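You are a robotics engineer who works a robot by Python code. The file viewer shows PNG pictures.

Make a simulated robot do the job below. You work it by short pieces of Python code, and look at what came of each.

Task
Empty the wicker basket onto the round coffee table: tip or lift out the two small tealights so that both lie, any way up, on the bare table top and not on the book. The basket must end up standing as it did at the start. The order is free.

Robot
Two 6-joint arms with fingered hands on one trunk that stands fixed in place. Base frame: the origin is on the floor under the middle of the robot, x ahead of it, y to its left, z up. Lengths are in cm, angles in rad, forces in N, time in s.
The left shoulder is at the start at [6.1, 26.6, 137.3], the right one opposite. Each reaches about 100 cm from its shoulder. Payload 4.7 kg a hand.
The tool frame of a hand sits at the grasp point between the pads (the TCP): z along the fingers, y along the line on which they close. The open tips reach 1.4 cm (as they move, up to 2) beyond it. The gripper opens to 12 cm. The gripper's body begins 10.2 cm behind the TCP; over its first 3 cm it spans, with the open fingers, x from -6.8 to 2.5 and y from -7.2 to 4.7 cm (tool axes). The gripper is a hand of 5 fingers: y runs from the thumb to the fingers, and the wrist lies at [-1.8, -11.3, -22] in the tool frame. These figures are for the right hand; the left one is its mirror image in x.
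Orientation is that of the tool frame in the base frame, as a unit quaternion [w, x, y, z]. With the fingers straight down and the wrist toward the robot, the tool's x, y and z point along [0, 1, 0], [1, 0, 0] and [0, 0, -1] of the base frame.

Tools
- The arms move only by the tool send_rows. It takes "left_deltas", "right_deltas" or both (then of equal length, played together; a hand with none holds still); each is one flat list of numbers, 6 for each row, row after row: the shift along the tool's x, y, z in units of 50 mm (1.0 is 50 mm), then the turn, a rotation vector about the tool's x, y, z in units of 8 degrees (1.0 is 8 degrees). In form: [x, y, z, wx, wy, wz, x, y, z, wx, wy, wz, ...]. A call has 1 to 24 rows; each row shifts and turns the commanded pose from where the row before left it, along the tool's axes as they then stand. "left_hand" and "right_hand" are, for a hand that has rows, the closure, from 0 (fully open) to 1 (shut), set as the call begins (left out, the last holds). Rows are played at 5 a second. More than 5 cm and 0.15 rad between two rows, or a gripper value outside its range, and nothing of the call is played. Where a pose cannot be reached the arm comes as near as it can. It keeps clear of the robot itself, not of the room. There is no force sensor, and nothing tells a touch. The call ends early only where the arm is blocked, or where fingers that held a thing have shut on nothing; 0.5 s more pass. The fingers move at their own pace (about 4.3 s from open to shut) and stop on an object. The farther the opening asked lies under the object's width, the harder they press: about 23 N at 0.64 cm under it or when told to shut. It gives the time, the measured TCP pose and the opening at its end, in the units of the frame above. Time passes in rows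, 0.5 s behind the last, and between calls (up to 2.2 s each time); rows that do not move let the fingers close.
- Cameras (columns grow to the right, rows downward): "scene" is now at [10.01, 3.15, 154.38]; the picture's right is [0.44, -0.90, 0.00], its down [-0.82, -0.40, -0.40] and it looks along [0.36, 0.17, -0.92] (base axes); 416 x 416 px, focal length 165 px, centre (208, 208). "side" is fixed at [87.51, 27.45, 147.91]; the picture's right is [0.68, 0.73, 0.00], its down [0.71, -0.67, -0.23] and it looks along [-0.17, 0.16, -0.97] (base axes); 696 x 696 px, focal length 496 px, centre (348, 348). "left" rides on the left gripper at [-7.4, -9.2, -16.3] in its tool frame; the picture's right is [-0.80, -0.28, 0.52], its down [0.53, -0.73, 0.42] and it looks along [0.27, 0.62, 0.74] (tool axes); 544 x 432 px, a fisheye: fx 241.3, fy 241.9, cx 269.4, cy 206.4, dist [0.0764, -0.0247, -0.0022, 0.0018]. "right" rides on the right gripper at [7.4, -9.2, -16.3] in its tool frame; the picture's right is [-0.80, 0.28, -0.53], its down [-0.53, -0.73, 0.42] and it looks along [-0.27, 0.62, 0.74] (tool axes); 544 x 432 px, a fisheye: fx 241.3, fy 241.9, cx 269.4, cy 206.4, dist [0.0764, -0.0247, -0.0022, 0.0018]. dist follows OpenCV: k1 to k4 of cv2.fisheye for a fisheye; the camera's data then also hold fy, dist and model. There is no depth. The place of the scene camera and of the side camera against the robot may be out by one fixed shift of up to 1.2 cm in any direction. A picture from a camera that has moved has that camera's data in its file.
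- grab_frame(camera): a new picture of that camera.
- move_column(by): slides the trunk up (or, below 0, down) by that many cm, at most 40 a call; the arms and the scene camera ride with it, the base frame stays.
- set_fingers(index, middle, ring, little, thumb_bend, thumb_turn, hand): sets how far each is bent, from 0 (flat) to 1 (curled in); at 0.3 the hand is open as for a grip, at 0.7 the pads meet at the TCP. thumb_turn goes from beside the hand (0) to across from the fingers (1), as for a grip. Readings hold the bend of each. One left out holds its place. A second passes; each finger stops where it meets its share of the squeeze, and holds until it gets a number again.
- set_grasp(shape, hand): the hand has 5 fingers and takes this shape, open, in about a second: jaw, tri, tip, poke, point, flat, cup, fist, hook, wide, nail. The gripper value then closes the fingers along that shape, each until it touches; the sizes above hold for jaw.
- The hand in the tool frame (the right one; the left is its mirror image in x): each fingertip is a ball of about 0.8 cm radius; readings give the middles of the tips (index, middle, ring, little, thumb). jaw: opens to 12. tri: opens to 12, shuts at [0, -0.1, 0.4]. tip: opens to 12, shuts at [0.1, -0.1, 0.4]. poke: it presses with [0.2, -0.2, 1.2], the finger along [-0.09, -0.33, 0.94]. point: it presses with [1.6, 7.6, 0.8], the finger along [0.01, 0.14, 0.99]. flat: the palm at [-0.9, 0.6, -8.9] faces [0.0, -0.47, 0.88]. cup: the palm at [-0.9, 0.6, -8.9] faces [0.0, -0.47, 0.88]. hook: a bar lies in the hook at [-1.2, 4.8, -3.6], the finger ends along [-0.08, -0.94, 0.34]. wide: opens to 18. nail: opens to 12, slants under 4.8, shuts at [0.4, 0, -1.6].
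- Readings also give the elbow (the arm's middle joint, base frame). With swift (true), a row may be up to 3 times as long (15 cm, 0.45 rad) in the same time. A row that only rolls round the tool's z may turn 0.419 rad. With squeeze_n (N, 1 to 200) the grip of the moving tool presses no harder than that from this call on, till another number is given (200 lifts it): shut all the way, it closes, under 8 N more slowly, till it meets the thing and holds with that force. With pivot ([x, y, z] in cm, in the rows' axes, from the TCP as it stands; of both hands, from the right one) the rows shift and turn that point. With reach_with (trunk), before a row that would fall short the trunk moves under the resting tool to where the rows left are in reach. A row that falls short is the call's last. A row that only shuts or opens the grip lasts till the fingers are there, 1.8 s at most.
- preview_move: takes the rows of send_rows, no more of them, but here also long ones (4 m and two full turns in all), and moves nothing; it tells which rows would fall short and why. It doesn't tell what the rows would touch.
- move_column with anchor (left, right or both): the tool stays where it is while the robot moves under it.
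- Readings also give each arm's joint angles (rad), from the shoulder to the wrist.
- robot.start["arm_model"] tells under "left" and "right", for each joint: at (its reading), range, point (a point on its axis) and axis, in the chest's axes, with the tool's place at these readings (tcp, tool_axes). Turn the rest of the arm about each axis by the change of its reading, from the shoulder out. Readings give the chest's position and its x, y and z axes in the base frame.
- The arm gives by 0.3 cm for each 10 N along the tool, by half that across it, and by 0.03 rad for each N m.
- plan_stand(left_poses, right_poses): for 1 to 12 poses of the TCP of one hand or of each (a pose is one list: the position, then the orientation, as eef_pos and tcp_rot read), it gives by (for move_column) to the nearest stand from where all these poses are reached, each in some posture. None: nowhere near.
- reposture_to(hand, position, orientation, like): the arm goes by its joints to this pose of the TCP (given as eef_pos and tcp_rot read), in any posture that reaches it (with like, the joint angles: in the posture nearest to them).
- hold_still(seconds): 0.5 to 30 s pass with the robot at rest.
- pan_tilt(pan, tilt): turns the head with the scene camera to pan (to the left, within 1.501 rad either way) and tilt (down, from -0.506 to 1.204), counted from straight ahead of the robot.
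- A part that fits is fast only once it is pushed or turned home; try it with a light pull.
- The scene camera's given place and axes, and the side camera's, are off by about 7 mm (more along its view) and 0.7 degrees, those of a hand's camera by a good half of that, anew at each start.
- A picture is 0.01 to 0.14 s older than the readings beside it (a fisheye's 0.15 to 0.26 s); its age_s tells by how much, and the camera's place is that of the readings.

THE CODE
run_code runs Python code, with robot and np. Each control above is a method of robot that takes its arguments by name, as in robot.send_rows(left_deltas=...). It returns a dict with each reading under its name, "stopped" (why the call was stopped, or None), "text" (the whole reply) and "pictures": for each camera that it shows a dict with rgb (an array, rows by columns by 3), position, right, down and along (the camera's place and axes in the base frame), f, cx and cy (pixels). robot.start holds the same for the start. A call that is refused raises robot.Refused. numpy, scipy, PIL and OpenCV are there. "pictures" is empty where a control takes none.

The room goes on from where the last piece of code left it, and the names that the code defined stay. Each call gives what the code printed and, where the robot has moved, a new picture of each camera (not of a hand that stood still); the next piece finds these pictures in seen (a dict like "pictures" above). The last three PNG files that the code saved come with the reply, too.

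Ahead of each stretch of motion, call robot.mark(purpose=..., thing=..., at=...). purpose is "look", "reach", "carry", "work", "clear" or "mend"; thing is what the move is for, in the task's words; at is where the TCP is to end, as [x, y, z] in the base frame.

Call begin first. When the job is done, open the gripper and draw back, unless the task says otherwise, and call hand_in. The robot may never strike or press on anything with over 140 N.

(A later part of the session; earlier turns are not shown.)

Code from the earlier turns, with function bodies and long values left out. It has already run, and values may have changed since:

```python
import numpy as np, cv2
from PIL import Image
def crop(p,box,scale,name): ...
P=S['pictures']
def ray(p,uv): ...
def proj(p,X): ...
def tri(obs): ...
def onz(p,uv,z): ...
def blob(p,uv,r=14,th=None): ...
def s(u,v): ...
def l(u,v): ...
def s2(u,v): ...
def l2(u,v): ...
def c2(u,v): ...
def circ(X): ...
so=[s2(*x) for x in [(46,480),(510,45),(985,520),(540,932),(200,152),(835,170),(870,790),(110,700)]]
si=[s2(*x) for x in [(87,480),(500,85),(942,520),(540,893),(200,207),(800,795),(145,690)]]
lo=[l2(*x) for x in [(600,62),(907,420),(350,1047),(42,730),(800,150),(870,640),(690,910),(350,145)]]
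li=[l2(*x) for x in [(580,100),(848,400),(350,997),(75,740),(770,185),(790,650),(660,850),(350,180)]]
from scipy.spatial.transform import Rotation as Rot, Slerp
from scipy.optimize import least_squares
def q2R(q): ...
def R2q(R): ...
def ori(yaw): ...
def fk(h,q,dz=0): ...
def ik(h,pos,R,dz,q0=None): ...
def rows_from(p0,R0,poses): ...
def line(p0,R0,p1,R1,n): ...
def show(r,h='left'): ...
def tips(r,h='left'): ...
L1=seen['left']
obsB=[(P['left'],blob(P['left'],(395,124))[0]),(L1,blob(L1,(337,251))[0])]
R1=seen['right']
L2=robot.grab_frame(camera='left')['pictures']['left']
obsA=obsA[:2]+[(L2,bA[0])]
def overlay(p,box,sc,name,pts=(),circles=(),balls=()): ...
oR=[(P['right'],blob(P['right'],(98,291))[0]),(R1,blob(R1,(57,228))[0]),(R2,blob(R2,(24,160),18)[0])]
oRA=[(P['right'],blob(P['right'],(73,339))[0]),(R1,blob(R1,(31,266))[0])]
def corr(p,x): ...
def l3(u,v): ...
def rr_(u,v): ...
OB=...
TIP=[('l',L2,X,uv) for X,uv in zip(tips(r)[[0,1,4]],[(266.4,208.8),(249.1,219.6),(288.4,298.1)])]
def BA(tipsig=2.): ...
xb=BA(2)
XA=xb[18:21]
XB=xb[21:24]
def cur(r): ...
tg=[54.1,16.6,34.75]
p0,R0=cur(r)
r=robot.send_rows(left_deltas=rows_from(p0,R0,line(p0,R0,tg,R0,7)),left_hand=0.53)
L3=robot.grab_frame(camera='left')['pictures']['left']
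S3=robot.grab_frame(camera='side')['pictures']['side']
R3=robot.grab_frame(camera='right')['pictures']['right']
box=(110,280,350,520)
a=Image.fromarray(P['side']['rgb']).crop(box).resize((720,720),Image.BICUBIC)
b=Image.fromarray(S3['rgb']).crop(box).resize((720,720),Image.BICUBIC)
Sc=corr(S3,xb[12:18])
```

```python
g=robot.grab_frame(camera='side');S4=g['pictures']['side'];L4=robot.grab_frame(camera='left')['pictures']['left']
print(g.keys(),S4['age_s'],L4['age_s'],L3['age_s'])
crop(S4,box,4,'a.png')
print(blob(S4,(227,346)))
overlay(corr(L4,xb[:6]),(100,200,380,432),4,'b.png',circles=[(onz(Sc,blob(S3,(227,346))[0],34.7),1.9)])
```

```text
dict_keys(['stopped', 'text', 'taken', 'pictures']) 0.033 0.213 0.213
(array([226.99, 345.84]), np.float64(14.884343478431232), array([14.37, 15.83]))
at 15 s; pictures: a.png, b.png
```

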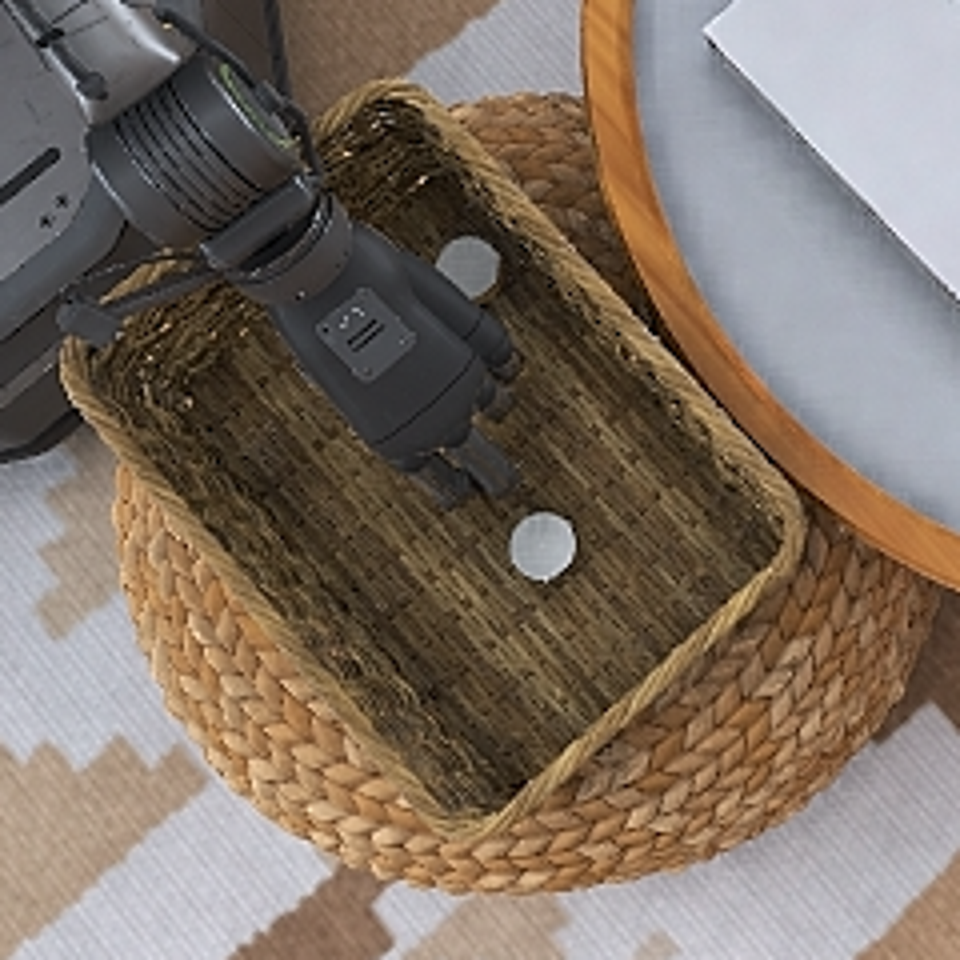

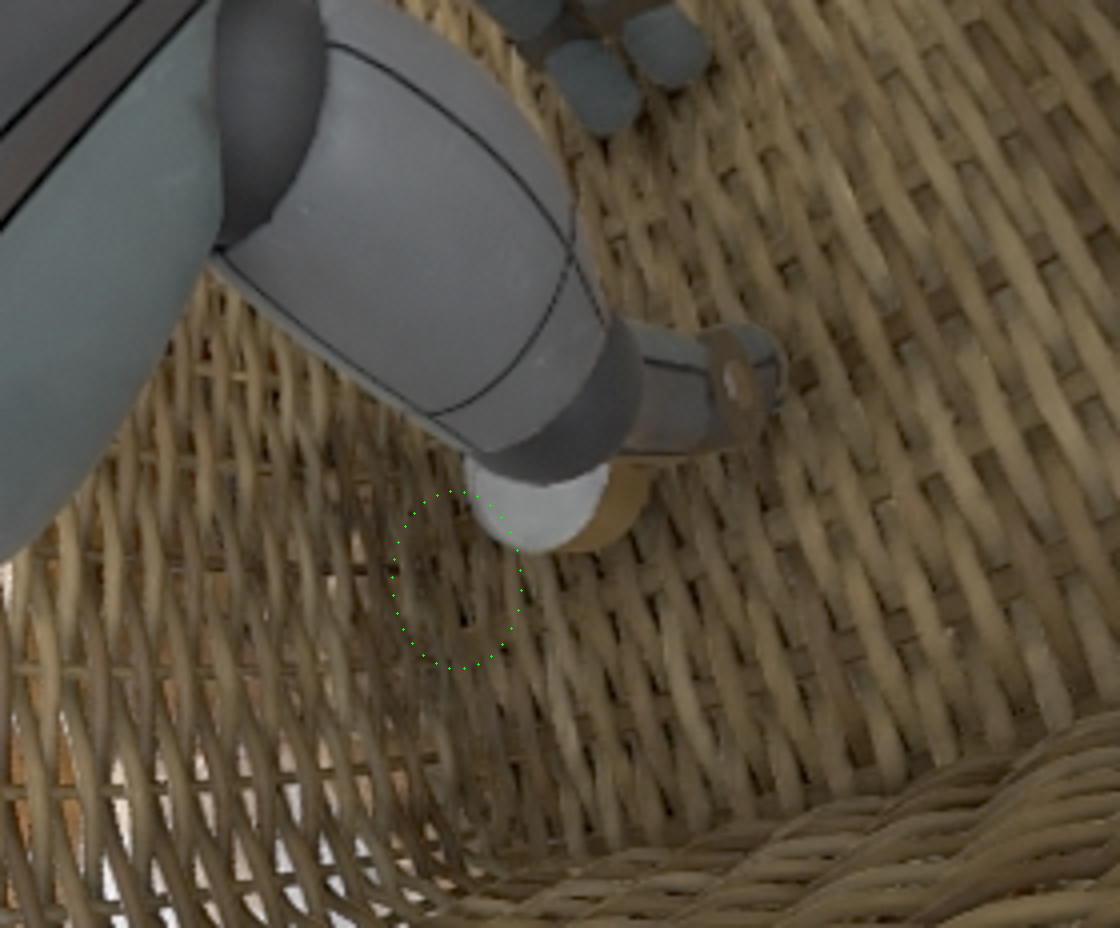

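```python
from scipy.interpolate import BSpline
def curve(ctrl,n,R0,R1=None,rw=(0.15,0.85),ease=.6):
    ctrl=np.array(ctrl,float);k=min(2,len(ctrl)-1)
    t=np.r_[[0]*k,np.linspace(0,1,len(ctrl)-k+1),[1]*k];sp=BSpline(t,ctrl,k)(np.linspace(0,1,800))
    s=np.r_[0,np.cumsum(np.linalg.norm(np.diff(sp,axis=0),axis=1))];s/=s[-1]
    sl=Slerp([0,1],Rot.concatenate([R0,R0 if R1 is None else R1]));out=[]
    for i in range(1,n+1):
        tt=i/n;u=(1-ease)*tt+ease*(3*tt*tt-2*tt**3)
        w=float(np.clip((tt-rw[0])/(rw[1]-rw[0]),0,1));w=.5*w+.5*(3*w*w-2*w**3)
        out.append((np.array([np.interp(u,s,sp[:,j]) for j in range(3)]),sl(min(w,1))))
    return out
p0,R0=cur(r);tg=[64.1,16.6,34.7]
path=curve([p0,p0+[0,0,5],[64.1,16.6,40.5],[64.1,16.6,37],tg],13,R0)
for p,_ in path: print(p)
robot.mark(purpose='reach',thing='farther tealight in the wicker basket',at=tg)
r=robot.send_rows(left_deltas=rows_from(p0,R0,path));show(r)
L5=robot.grab_frame(camera='left')['pictures']['left']
overlay(corr(L5,xb[:6]),(220,175,350,330),7,'a.png',circles=[(XB,1.9),(XB-[0,0,1.6],1.9)],balls=tips(r)[[0,1,4]])
```

```text
[54.15 16.55 35.43]
[54.31 16.55 36.48]
[54.77 16.55 37.72]
[55.73 16.56 38.9 ]
[57.19 16.57 39.71]
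[58.91 16.57 40.08]
[60.71 16.58 40.17]
[62.47 16.59 40.05]
[63.93 16.6  39.32]
[64.1  16.6  37.82]
[64.1  16.6  36.49]
[64.1  16.6  35.44]
[64.1 16.6 34.7]
t 18.8 stopped None
eef_pos [63.99, 16.73, 34.73]
tcp_rot [0.0, 0.707, 0.707, 0.001]
width 5.65
bend [0.51, 0.51, 0.95, 0.96, 0.51, 1.0]
fingertips [[-1.05, 3.73, 0.48], [1.1, 3.68, 0.54], [2.91, -0.92, -6.57], [4.34, -0.89, -7.24], [-0.01, -3.79, 0.35]]
joint angles [0.38, -0.065, 0.0, 0.742, -0.246, -0.476, 0.302]
right [63.97, -14.01, 48.07] [-0.71, -0.01, 112.42]
at 19 s; pictures: scene, left, side, a.png
```

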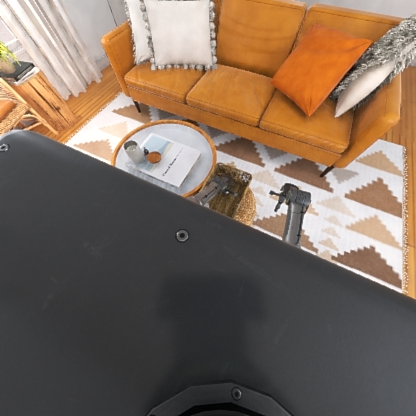

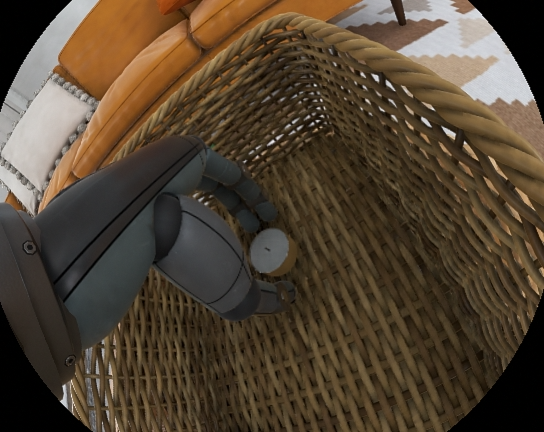

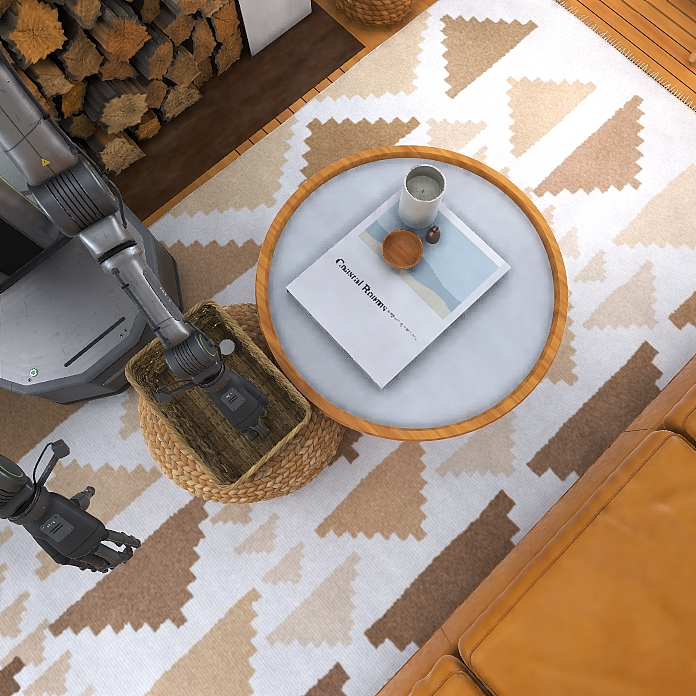

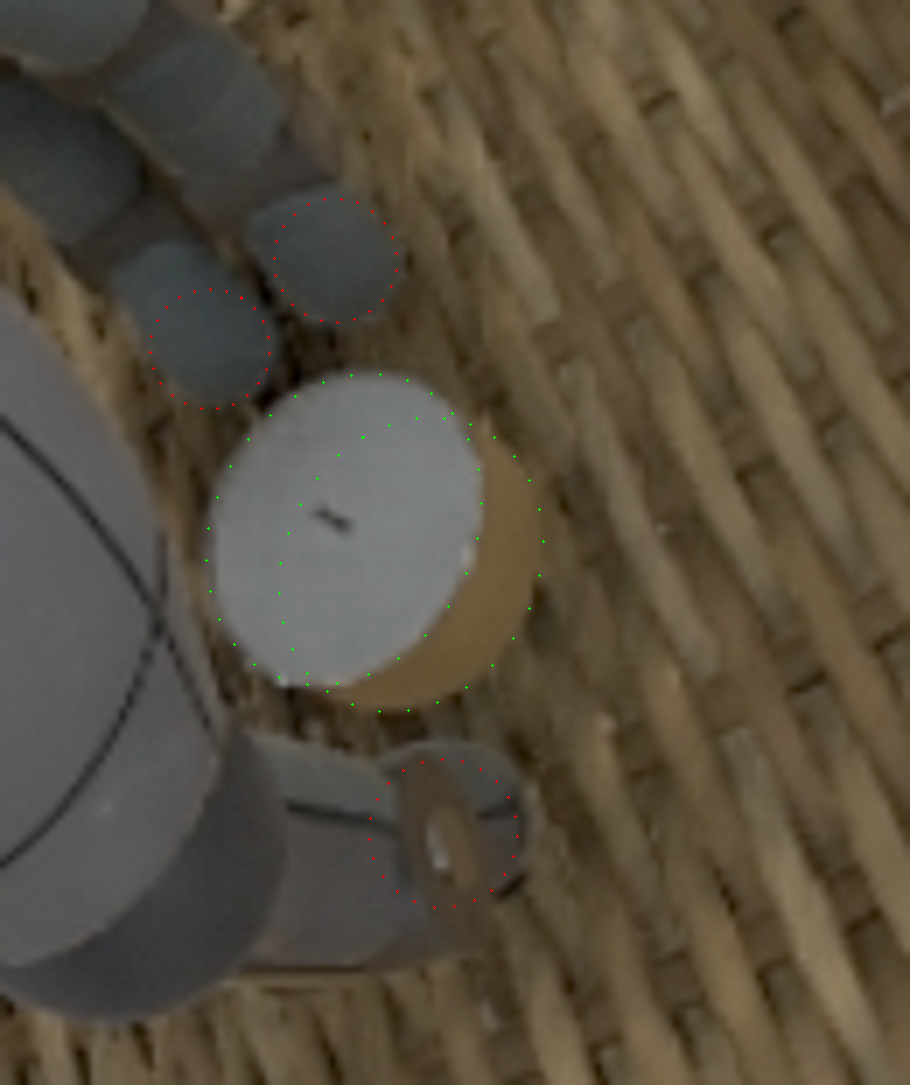

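```python
robot.mark(purpose='reach',thing='farther tealight in the wicker basket',at=[64,16.7,34.5])
r=robot.send_rows(left_deltas=[0,0,.05,0,0,0]+[0]*6*5,left_hand=1.0,squeeze_n=9);show(r)
L6=robot.grab_frame(camera='left')['pictures']['left']
overlay(corr(L6,xb[:6]),(220,175,350,330),7,'a.png',circles=[(XB,1.9),(XB-[0,0,1.6],1.9)],balls=tips(r)[[0,1,4]])
```

```text
t 20.6 stopped None
eef_pos [64.3, 16.44, 34.81]
tcp_rot [0.0, 0.707, 0.707, 0.0]
width 2.64
bend [0.63, 0.64, 0.95, 0.96, 0.56, 1.0]
fingertips [[-1.07, 1.83, 0.63], [1.1, 1.76, 0.54], [2.91, -0.92, -6.57], [4.34, -0.89, -7.24], [0.03, -3.18, 0.4]]
joint angles [0.389, -0.063, 0.0, 0.731, -0.241, -0.475, 0.302]
right [63.97, -14.03, 48.06] [-0.76, -0.03, 112.42]
at 21 s; pictures: scene, left, side, a.png
```

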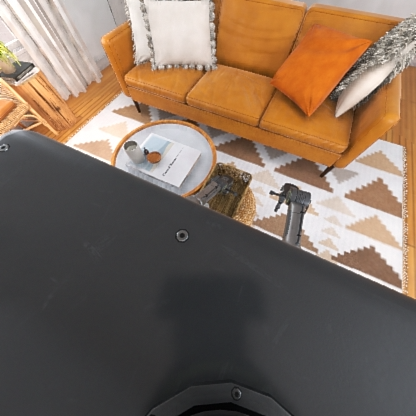

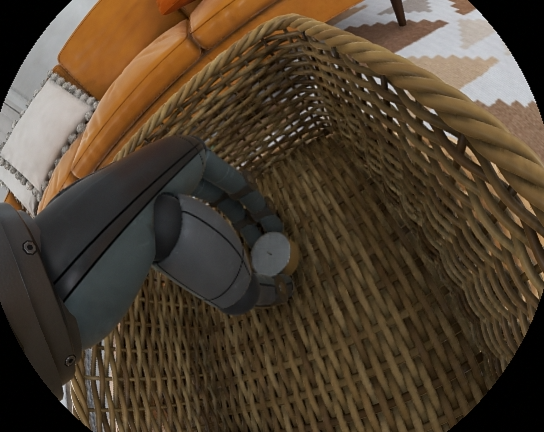

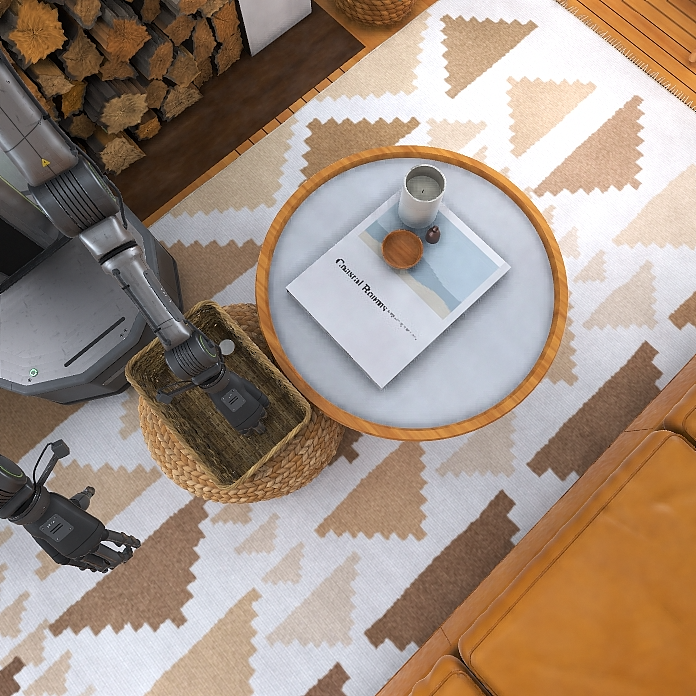

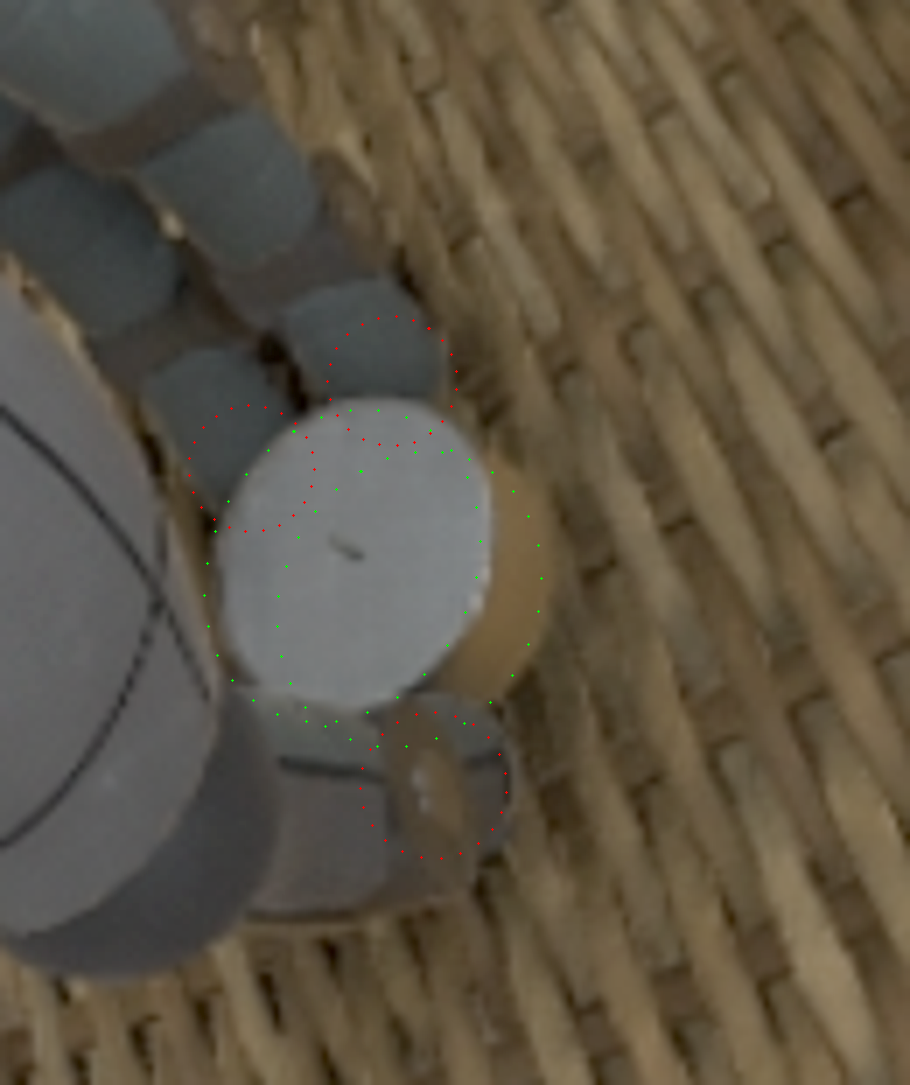

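```python
Sc0=corr(P['side'],xb[12:18]);Lc0=corr(P['left'],xb[:6])
for z in (39.3,40,40.7,41.5): print(z,circ([onz(Sc0,u,z) for u in si]),circ([onz(Lc0,u,z) for u in li]),circ([onz(Sc0,u,z) for u in so]),circ([onz(Lc0,u,z) for u in lo]))
p0,R0=cur(r);tg=[69.5,37.5,44.5]
path=curve([p0,p0+[0,0,8],p0+[0,1,17],[69.5,37.5,53],tg],20,R0)
print(np.array([p for p,_ in path]))
robot.mark(purpose='carry',thing='farther tealight, to the bare table top',at=[69.5,37.5,41])
r=robot.send_rows(left_deltas=rows_from(p0,R0,path));show(r)
L7=robot.grab_frame(camera='left')['pictures']['left'];S7=robot.grab_frame(camera='side')['pictures']['side']
p,R=cur(r);Xh=p+R.apply([0.05,-0.55,0.1])
overlay(corr(L7,xb[:6]),(220,175,350,330),7,'a.png',circles=[(Xh,1.9),(Xh-[0,0,1.6],1.9)],balls=tips(r)[[0,1,4]])
crop(S7,(110,280,400,520),4,'b.png')
```

```text
39.3 (array([67.74, 64.7 ]), np.float64(32.89), np.float64(0.1)) (array([66.75, 64.73]), np.float64(32.67), np.float64(0.24)) (array([67.5 , 65.22]), np.float64(36.15), np.float64(0.04)) (array([67.7 , 65.26]), np.float64(36.63), np.float64(0.23))
40 (array([67.87, 64.46]), np.float64(32.68), np.float64(0.1)) (array([66.06, 64.3 ]), np.float64(32.14), np.float64(0.24)) (array([67.63, 64.97]), np.float64(35.91), np.float64(0.04)) (array([67.  , 64.82]), np.float64(36.04), np.float64(0.23))
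40.7 (array([68.  , 64.22]), np.float64(32.47), np.float64(0.1)) (array([65.38, 63.87]), np.float64(31.6), np.float64(0.23)) (array([67.76, 64.72]), np.float64(35.68), np.float64(0.04)) (array([66.29, 64.38]), np.float64(35.44), np.float64(0.23))
41.5 (array([68.14, 63.94]), np.float64(32.23), np.float64(0.1)) (array([64.59, 63.37]), np.float64(31.0), np.float64(0.23)) (array([67.9 , 64.44]), np.float64(35.41), np.float64(0.04)) (array([65.49, 63.87]), np.float64(34.76), np.float64(0.22))
[[64.3  16.44 35.8 ]
 [64.3  16.45 37.11]
 [64.3  16.47 38.72]
 [64.3  16.52 40.58]
 [64.3  16.6  42.66]
 [64.3  16.73 44.92]
 [64.3  16.94 47.33]
 [64.51 17.99 49.55]
 [65.02 20.09 50.96]
 [65.63 22.52 51.75]
 [66.27 25.03 52.19]
 [66.92 27.53 52.41]
 [67.55 29.97 52.4 ]
 [68.15 32.27 52.03]
 [68.67 34.3  51.2 ]
 [69.07 35.86 49.89]
 [69.32 36.82 48.32]
 [69.44 37.29 46.79]
 [69.49 37.46 45.49]
 [69.5  37.5  44.5 ]]
t 25.8 stopped None
eef_pos [69.23, 37.69, 44.07]
tcp_rot [0.0, 0.707, 0.707, 0.0]
width 2.62
bend [0.62, 0.64, 1.0, 1.0, 0.57, 1.0]
fingertips [[-1.09, 1.89, 0.55], [1.1, 1.76, 0.54], [3.02, -0.47, -7.77], [4.35, -0.69, -8.41], [0.04, -2.93, 0.38]]
joint angles [0.393, 0.274, 0.0, 0.956, 0.33, -0.714, -0.077]
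right [63.98, -13.98, 48.06] [-0.59, 0.18, 112.47]
at 26 s; pictures: scene, left, side, a.png, b.png
```

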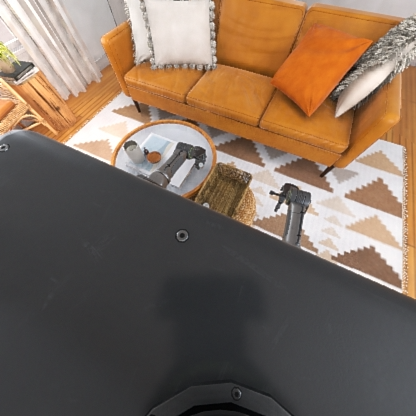

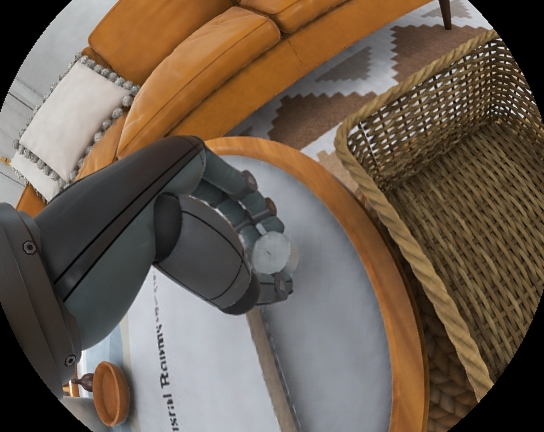

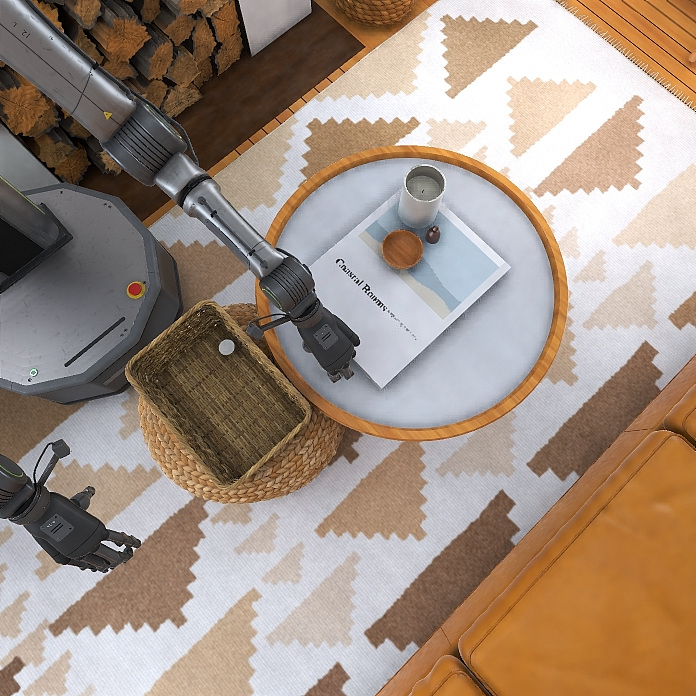

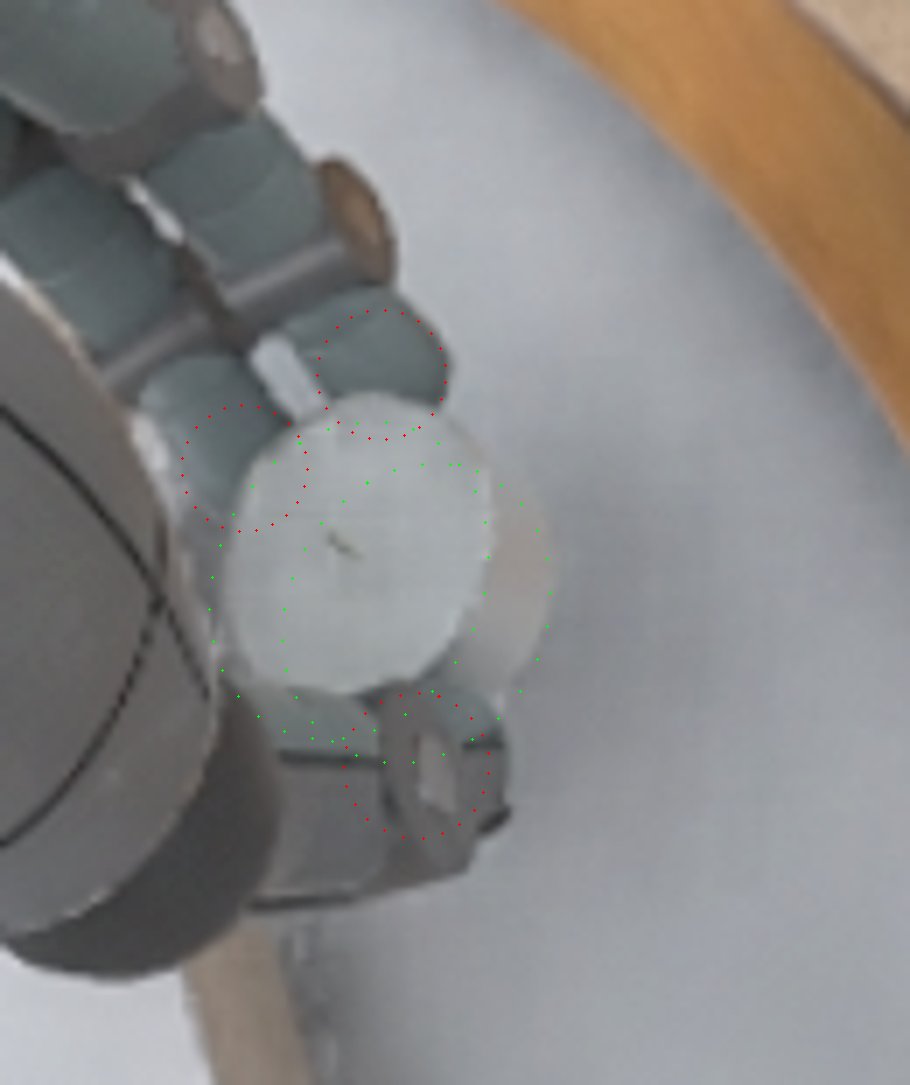

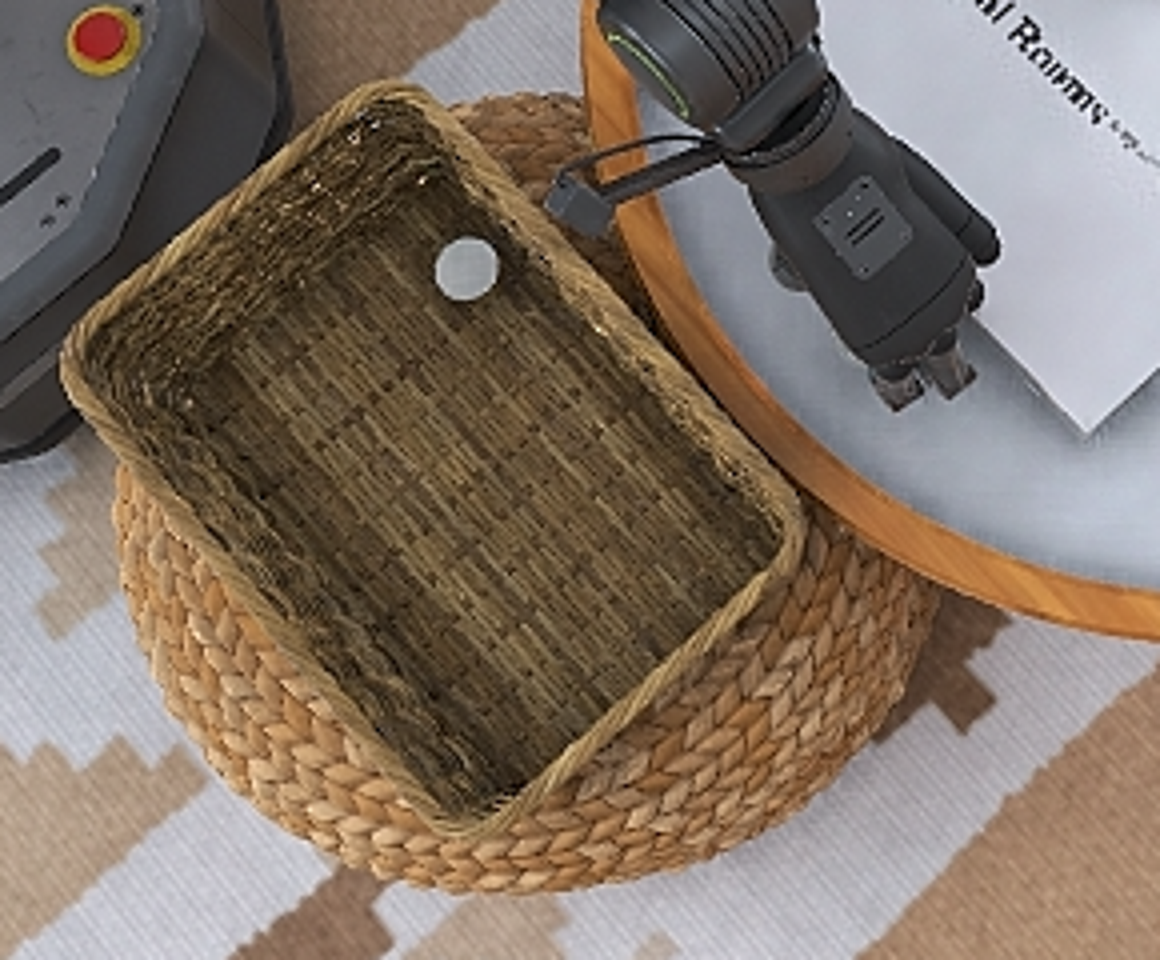

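```python
Lc=corr(L7,xb[:6])
pts_=[[x,42.65,z] for x in np.arange(58,70,1.) for z in (39.3,41.95)]+[[67.5+32.8*np.cos(a),64.8+32.8*np.sin(a),39.3] for a in np.radians(np.arange(-110,-30,4))]+[[67.5+32.8*np.cos(a),64.8+32.8*np.sin(a),41] for a in np.radians(np.arange(-110,-30,8))]
overlay(Lc,(200,120,470,432),4,'a.png',pts=pts_,circles=[([68.9,37.5,39.3],1.9)])
```

```text
at 26 s; pictures: a.png
```

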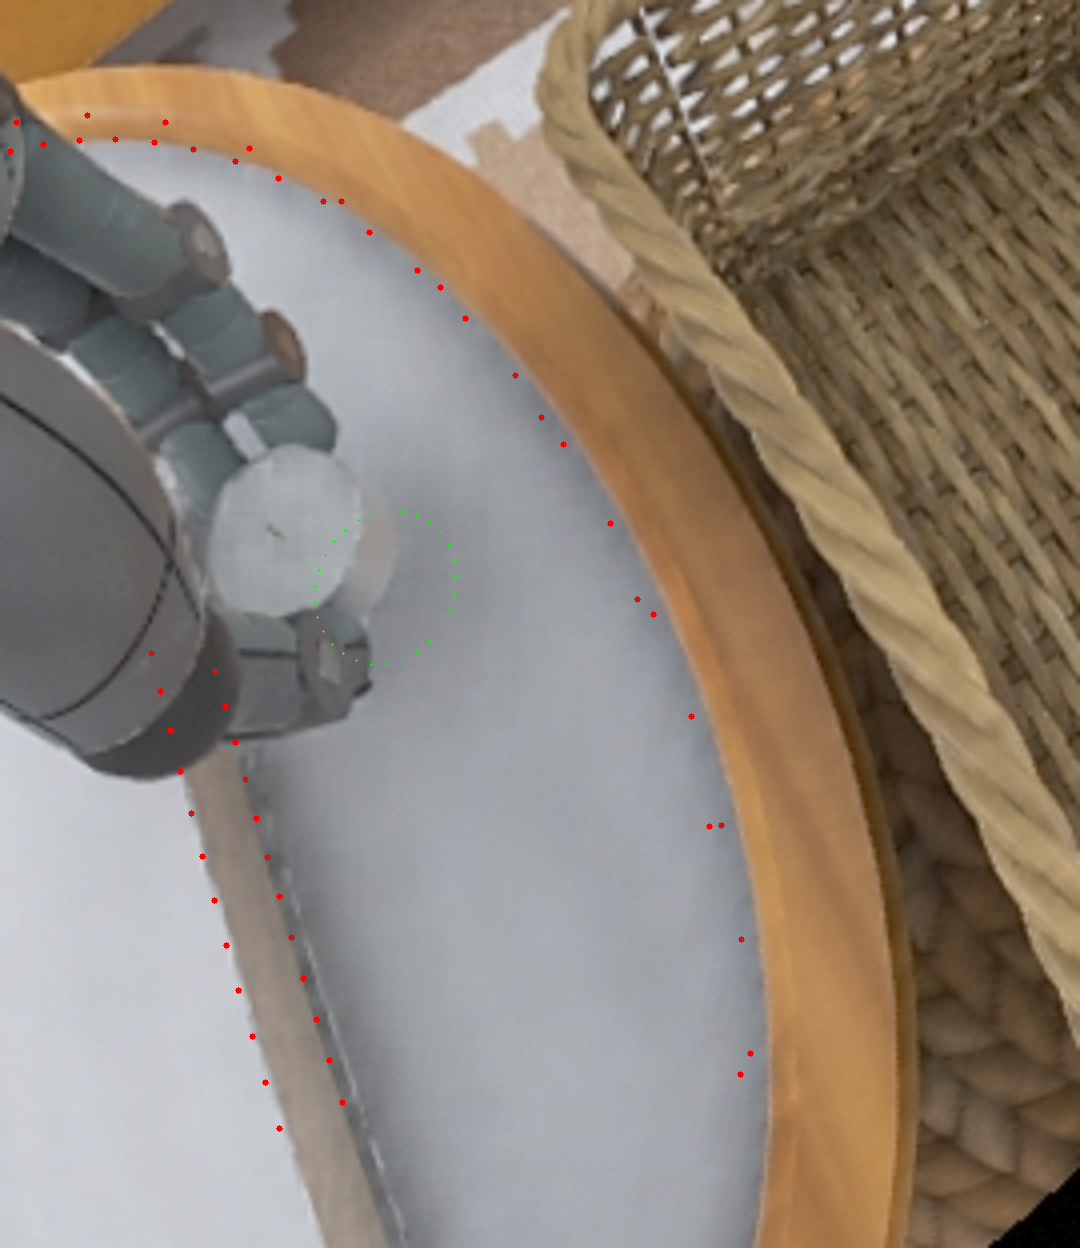

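```python
p0,R0=cur(r);tg=[69.8,37.2,40.55]
robot.mark(purpose='carry',thing='farther tealight, to the bare table top',at=tg)
r=robot.send_rows(left_deltas=rows_from(p0,R0,line(p0,R0,tg,R0,5)));show(r)
L8=robot.grab_frame(camera='left')['pictures']['left']
p,R=cur(r);Xh=p+R.apply([0.05,-0.2,0.1])
overlay(corr(L8,xb[:6]),(220,175,350,330),7,'a.png',circles=[(Xh,1.9),(Xh-[0,0,1.6],1.9)],balls=tips(r)[[0,1,4]])
```

```text
t 27.4 stopped None
eef_pos [69.81, 37.11, 40.64]
tcp_rot [0.0, 0.707, 0.707, 0.0]
width 2.65
bend [0.63, 0.64, 1.0, 1.0, 0.57, 1.0]
fingertips [[-1.09, 1.89, 0.55], [1.1, 1.72, 0.47], [3.02, -0.47, -7.77], [4.35, -0.69, -8.41], [0.04, -2.93, 0.38]]
joint angles [0.456, 0.255, 0.0, 0.742, 0.367, -0.567, -0.14]
right [63.98, -13.97, 48.07] [-0.59, 0.18, 112.47]
at 27 s; pictures: scene, left, side, a.png
```

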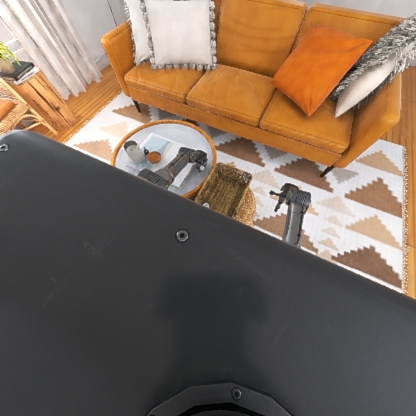

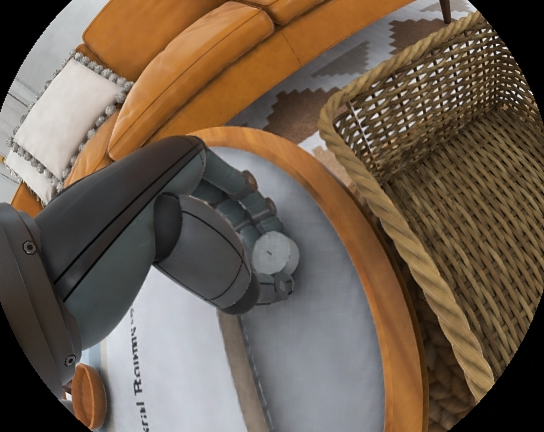

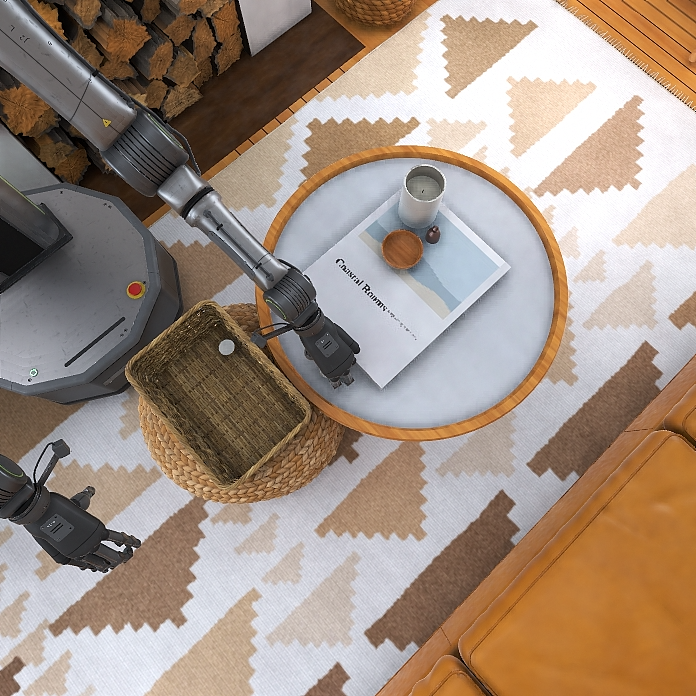

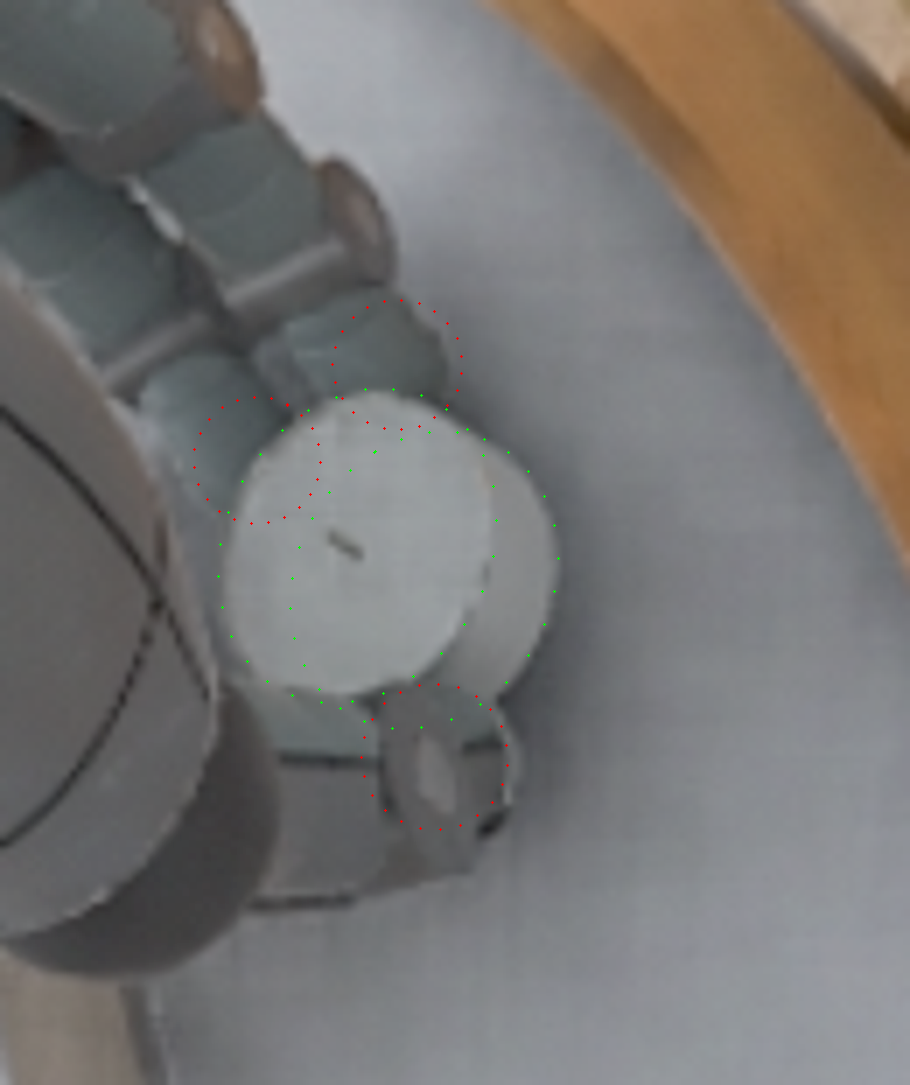

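```python
S8=seen['side'];Sc=corr(S8,xb[12:18])
bA2=blob(S8,(226,347));XA2=onz(Sc,bA2[0],34.7);print(bA2,XA2, onz(Sc,(217.26,384.09),34.7),onz(Sc,(245.27,416.),34.7))
Rc0=corr(P['right'],xb[6:12])
def s(u,v): return (110+u/4-.5,280+v/4-.5)
print('far-left',tri([(Sc0,s(795,530)),(Lc0,l(70,235)),(Rc0,rr_(310,82))]))
print('far-right',tri([(Sc0,s(475,825)),(Lc0,l(350,62)),(Rc0,rr_(740,360))]))
print('near-left',tri([(Sc0,s(390,90)),(Lc0,l(420,608))]))
print('near-right',tri([(Sc0,s(70,360)),(Lc0,l(772,345))]))
for uv in [(470,150),(600,305),(740,450),(300,150),(160,280),(150,480),(350,735),(570,755),(700,640)]: print(uv,onz(Sc0,s(*uv),45))
def rrect(x0,x1,y0,y1,z,rad,step=1.):
    out=[]
    for x in np.arange(x0+rad,x1-rad,step): out+=[[x,y0,z],[x,y1,z]]
    for y in np.arange(y0+rad,y1-rad,step): out+=[[x0,y,z],[x1,y,z]]
    for cx,cy,a0 in [(x1-rad,y1-rad,0),(x0+rad,y1-rad,90),(x0+rad,y0+rad,180),(x1-rad,y0+rad,270)]:
        for a in np.radians(np.linspace(a0,a0+90,5)): out.append([cx+rad*np.cos(a),cy+rad*np.sin(a),z])
    return out
BK=rrect(41,74.7,5.6,28.1,45,2.5)+rrect(43.5,72.2,8,25.8,33.1,2)
overlay(corr(L4,xb[:6]),(0,0,544,432),2,'a.png',pts=BK,circles=[(XA2,1.9)])
overlay(corr(L2,xb[:6]),(0,0,544,432),2,'b.png',pts=BK,circles=[(XA2,1.9)])
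overlay(Sc,box,4,'c.png',pts=BK,circles=[(XA2,1.9)])
```

```text
(array([226.16, 346.78]), np.float64(15.756957549709801), array([15.16, 16.47])) [48.64 23.77 34.7 ] [54.06 16.62 34.7 ] [64.05 16.63 34.7 ]
far-left (array([74.52, 27.53, 44.71]), [0.19, 0.0, 0.19])
far-right (array([74.4 ,  5.78, 44.69]), [0.27, 0.51, 0.29])
near-left (array([41.46, 27.38, 44.64]), [0.03, 0.03])
near-right (array([41.65,  5.52, 44.83]), [0.02, 0.02])
(470, 150) [47.22 28.43 45.  ]
(600, 305) [58.52 28.01 45.  ]
(740, 450) [69.37 28.33 45.  ]
(300, 150) [40.96 21.69 45.  ]
(160, 280) [41.54 11.71 45.  ]
(150, 480) [49.66  4.78 45.  ]
(350, 735) [66.82  4.28 45.  ]
(570, 755) [75.14 11.8  45.  ]
(700, 640) [75.3  20.37 45.  ]
at 27 s; pictures: a.png, b.png, c.png
```

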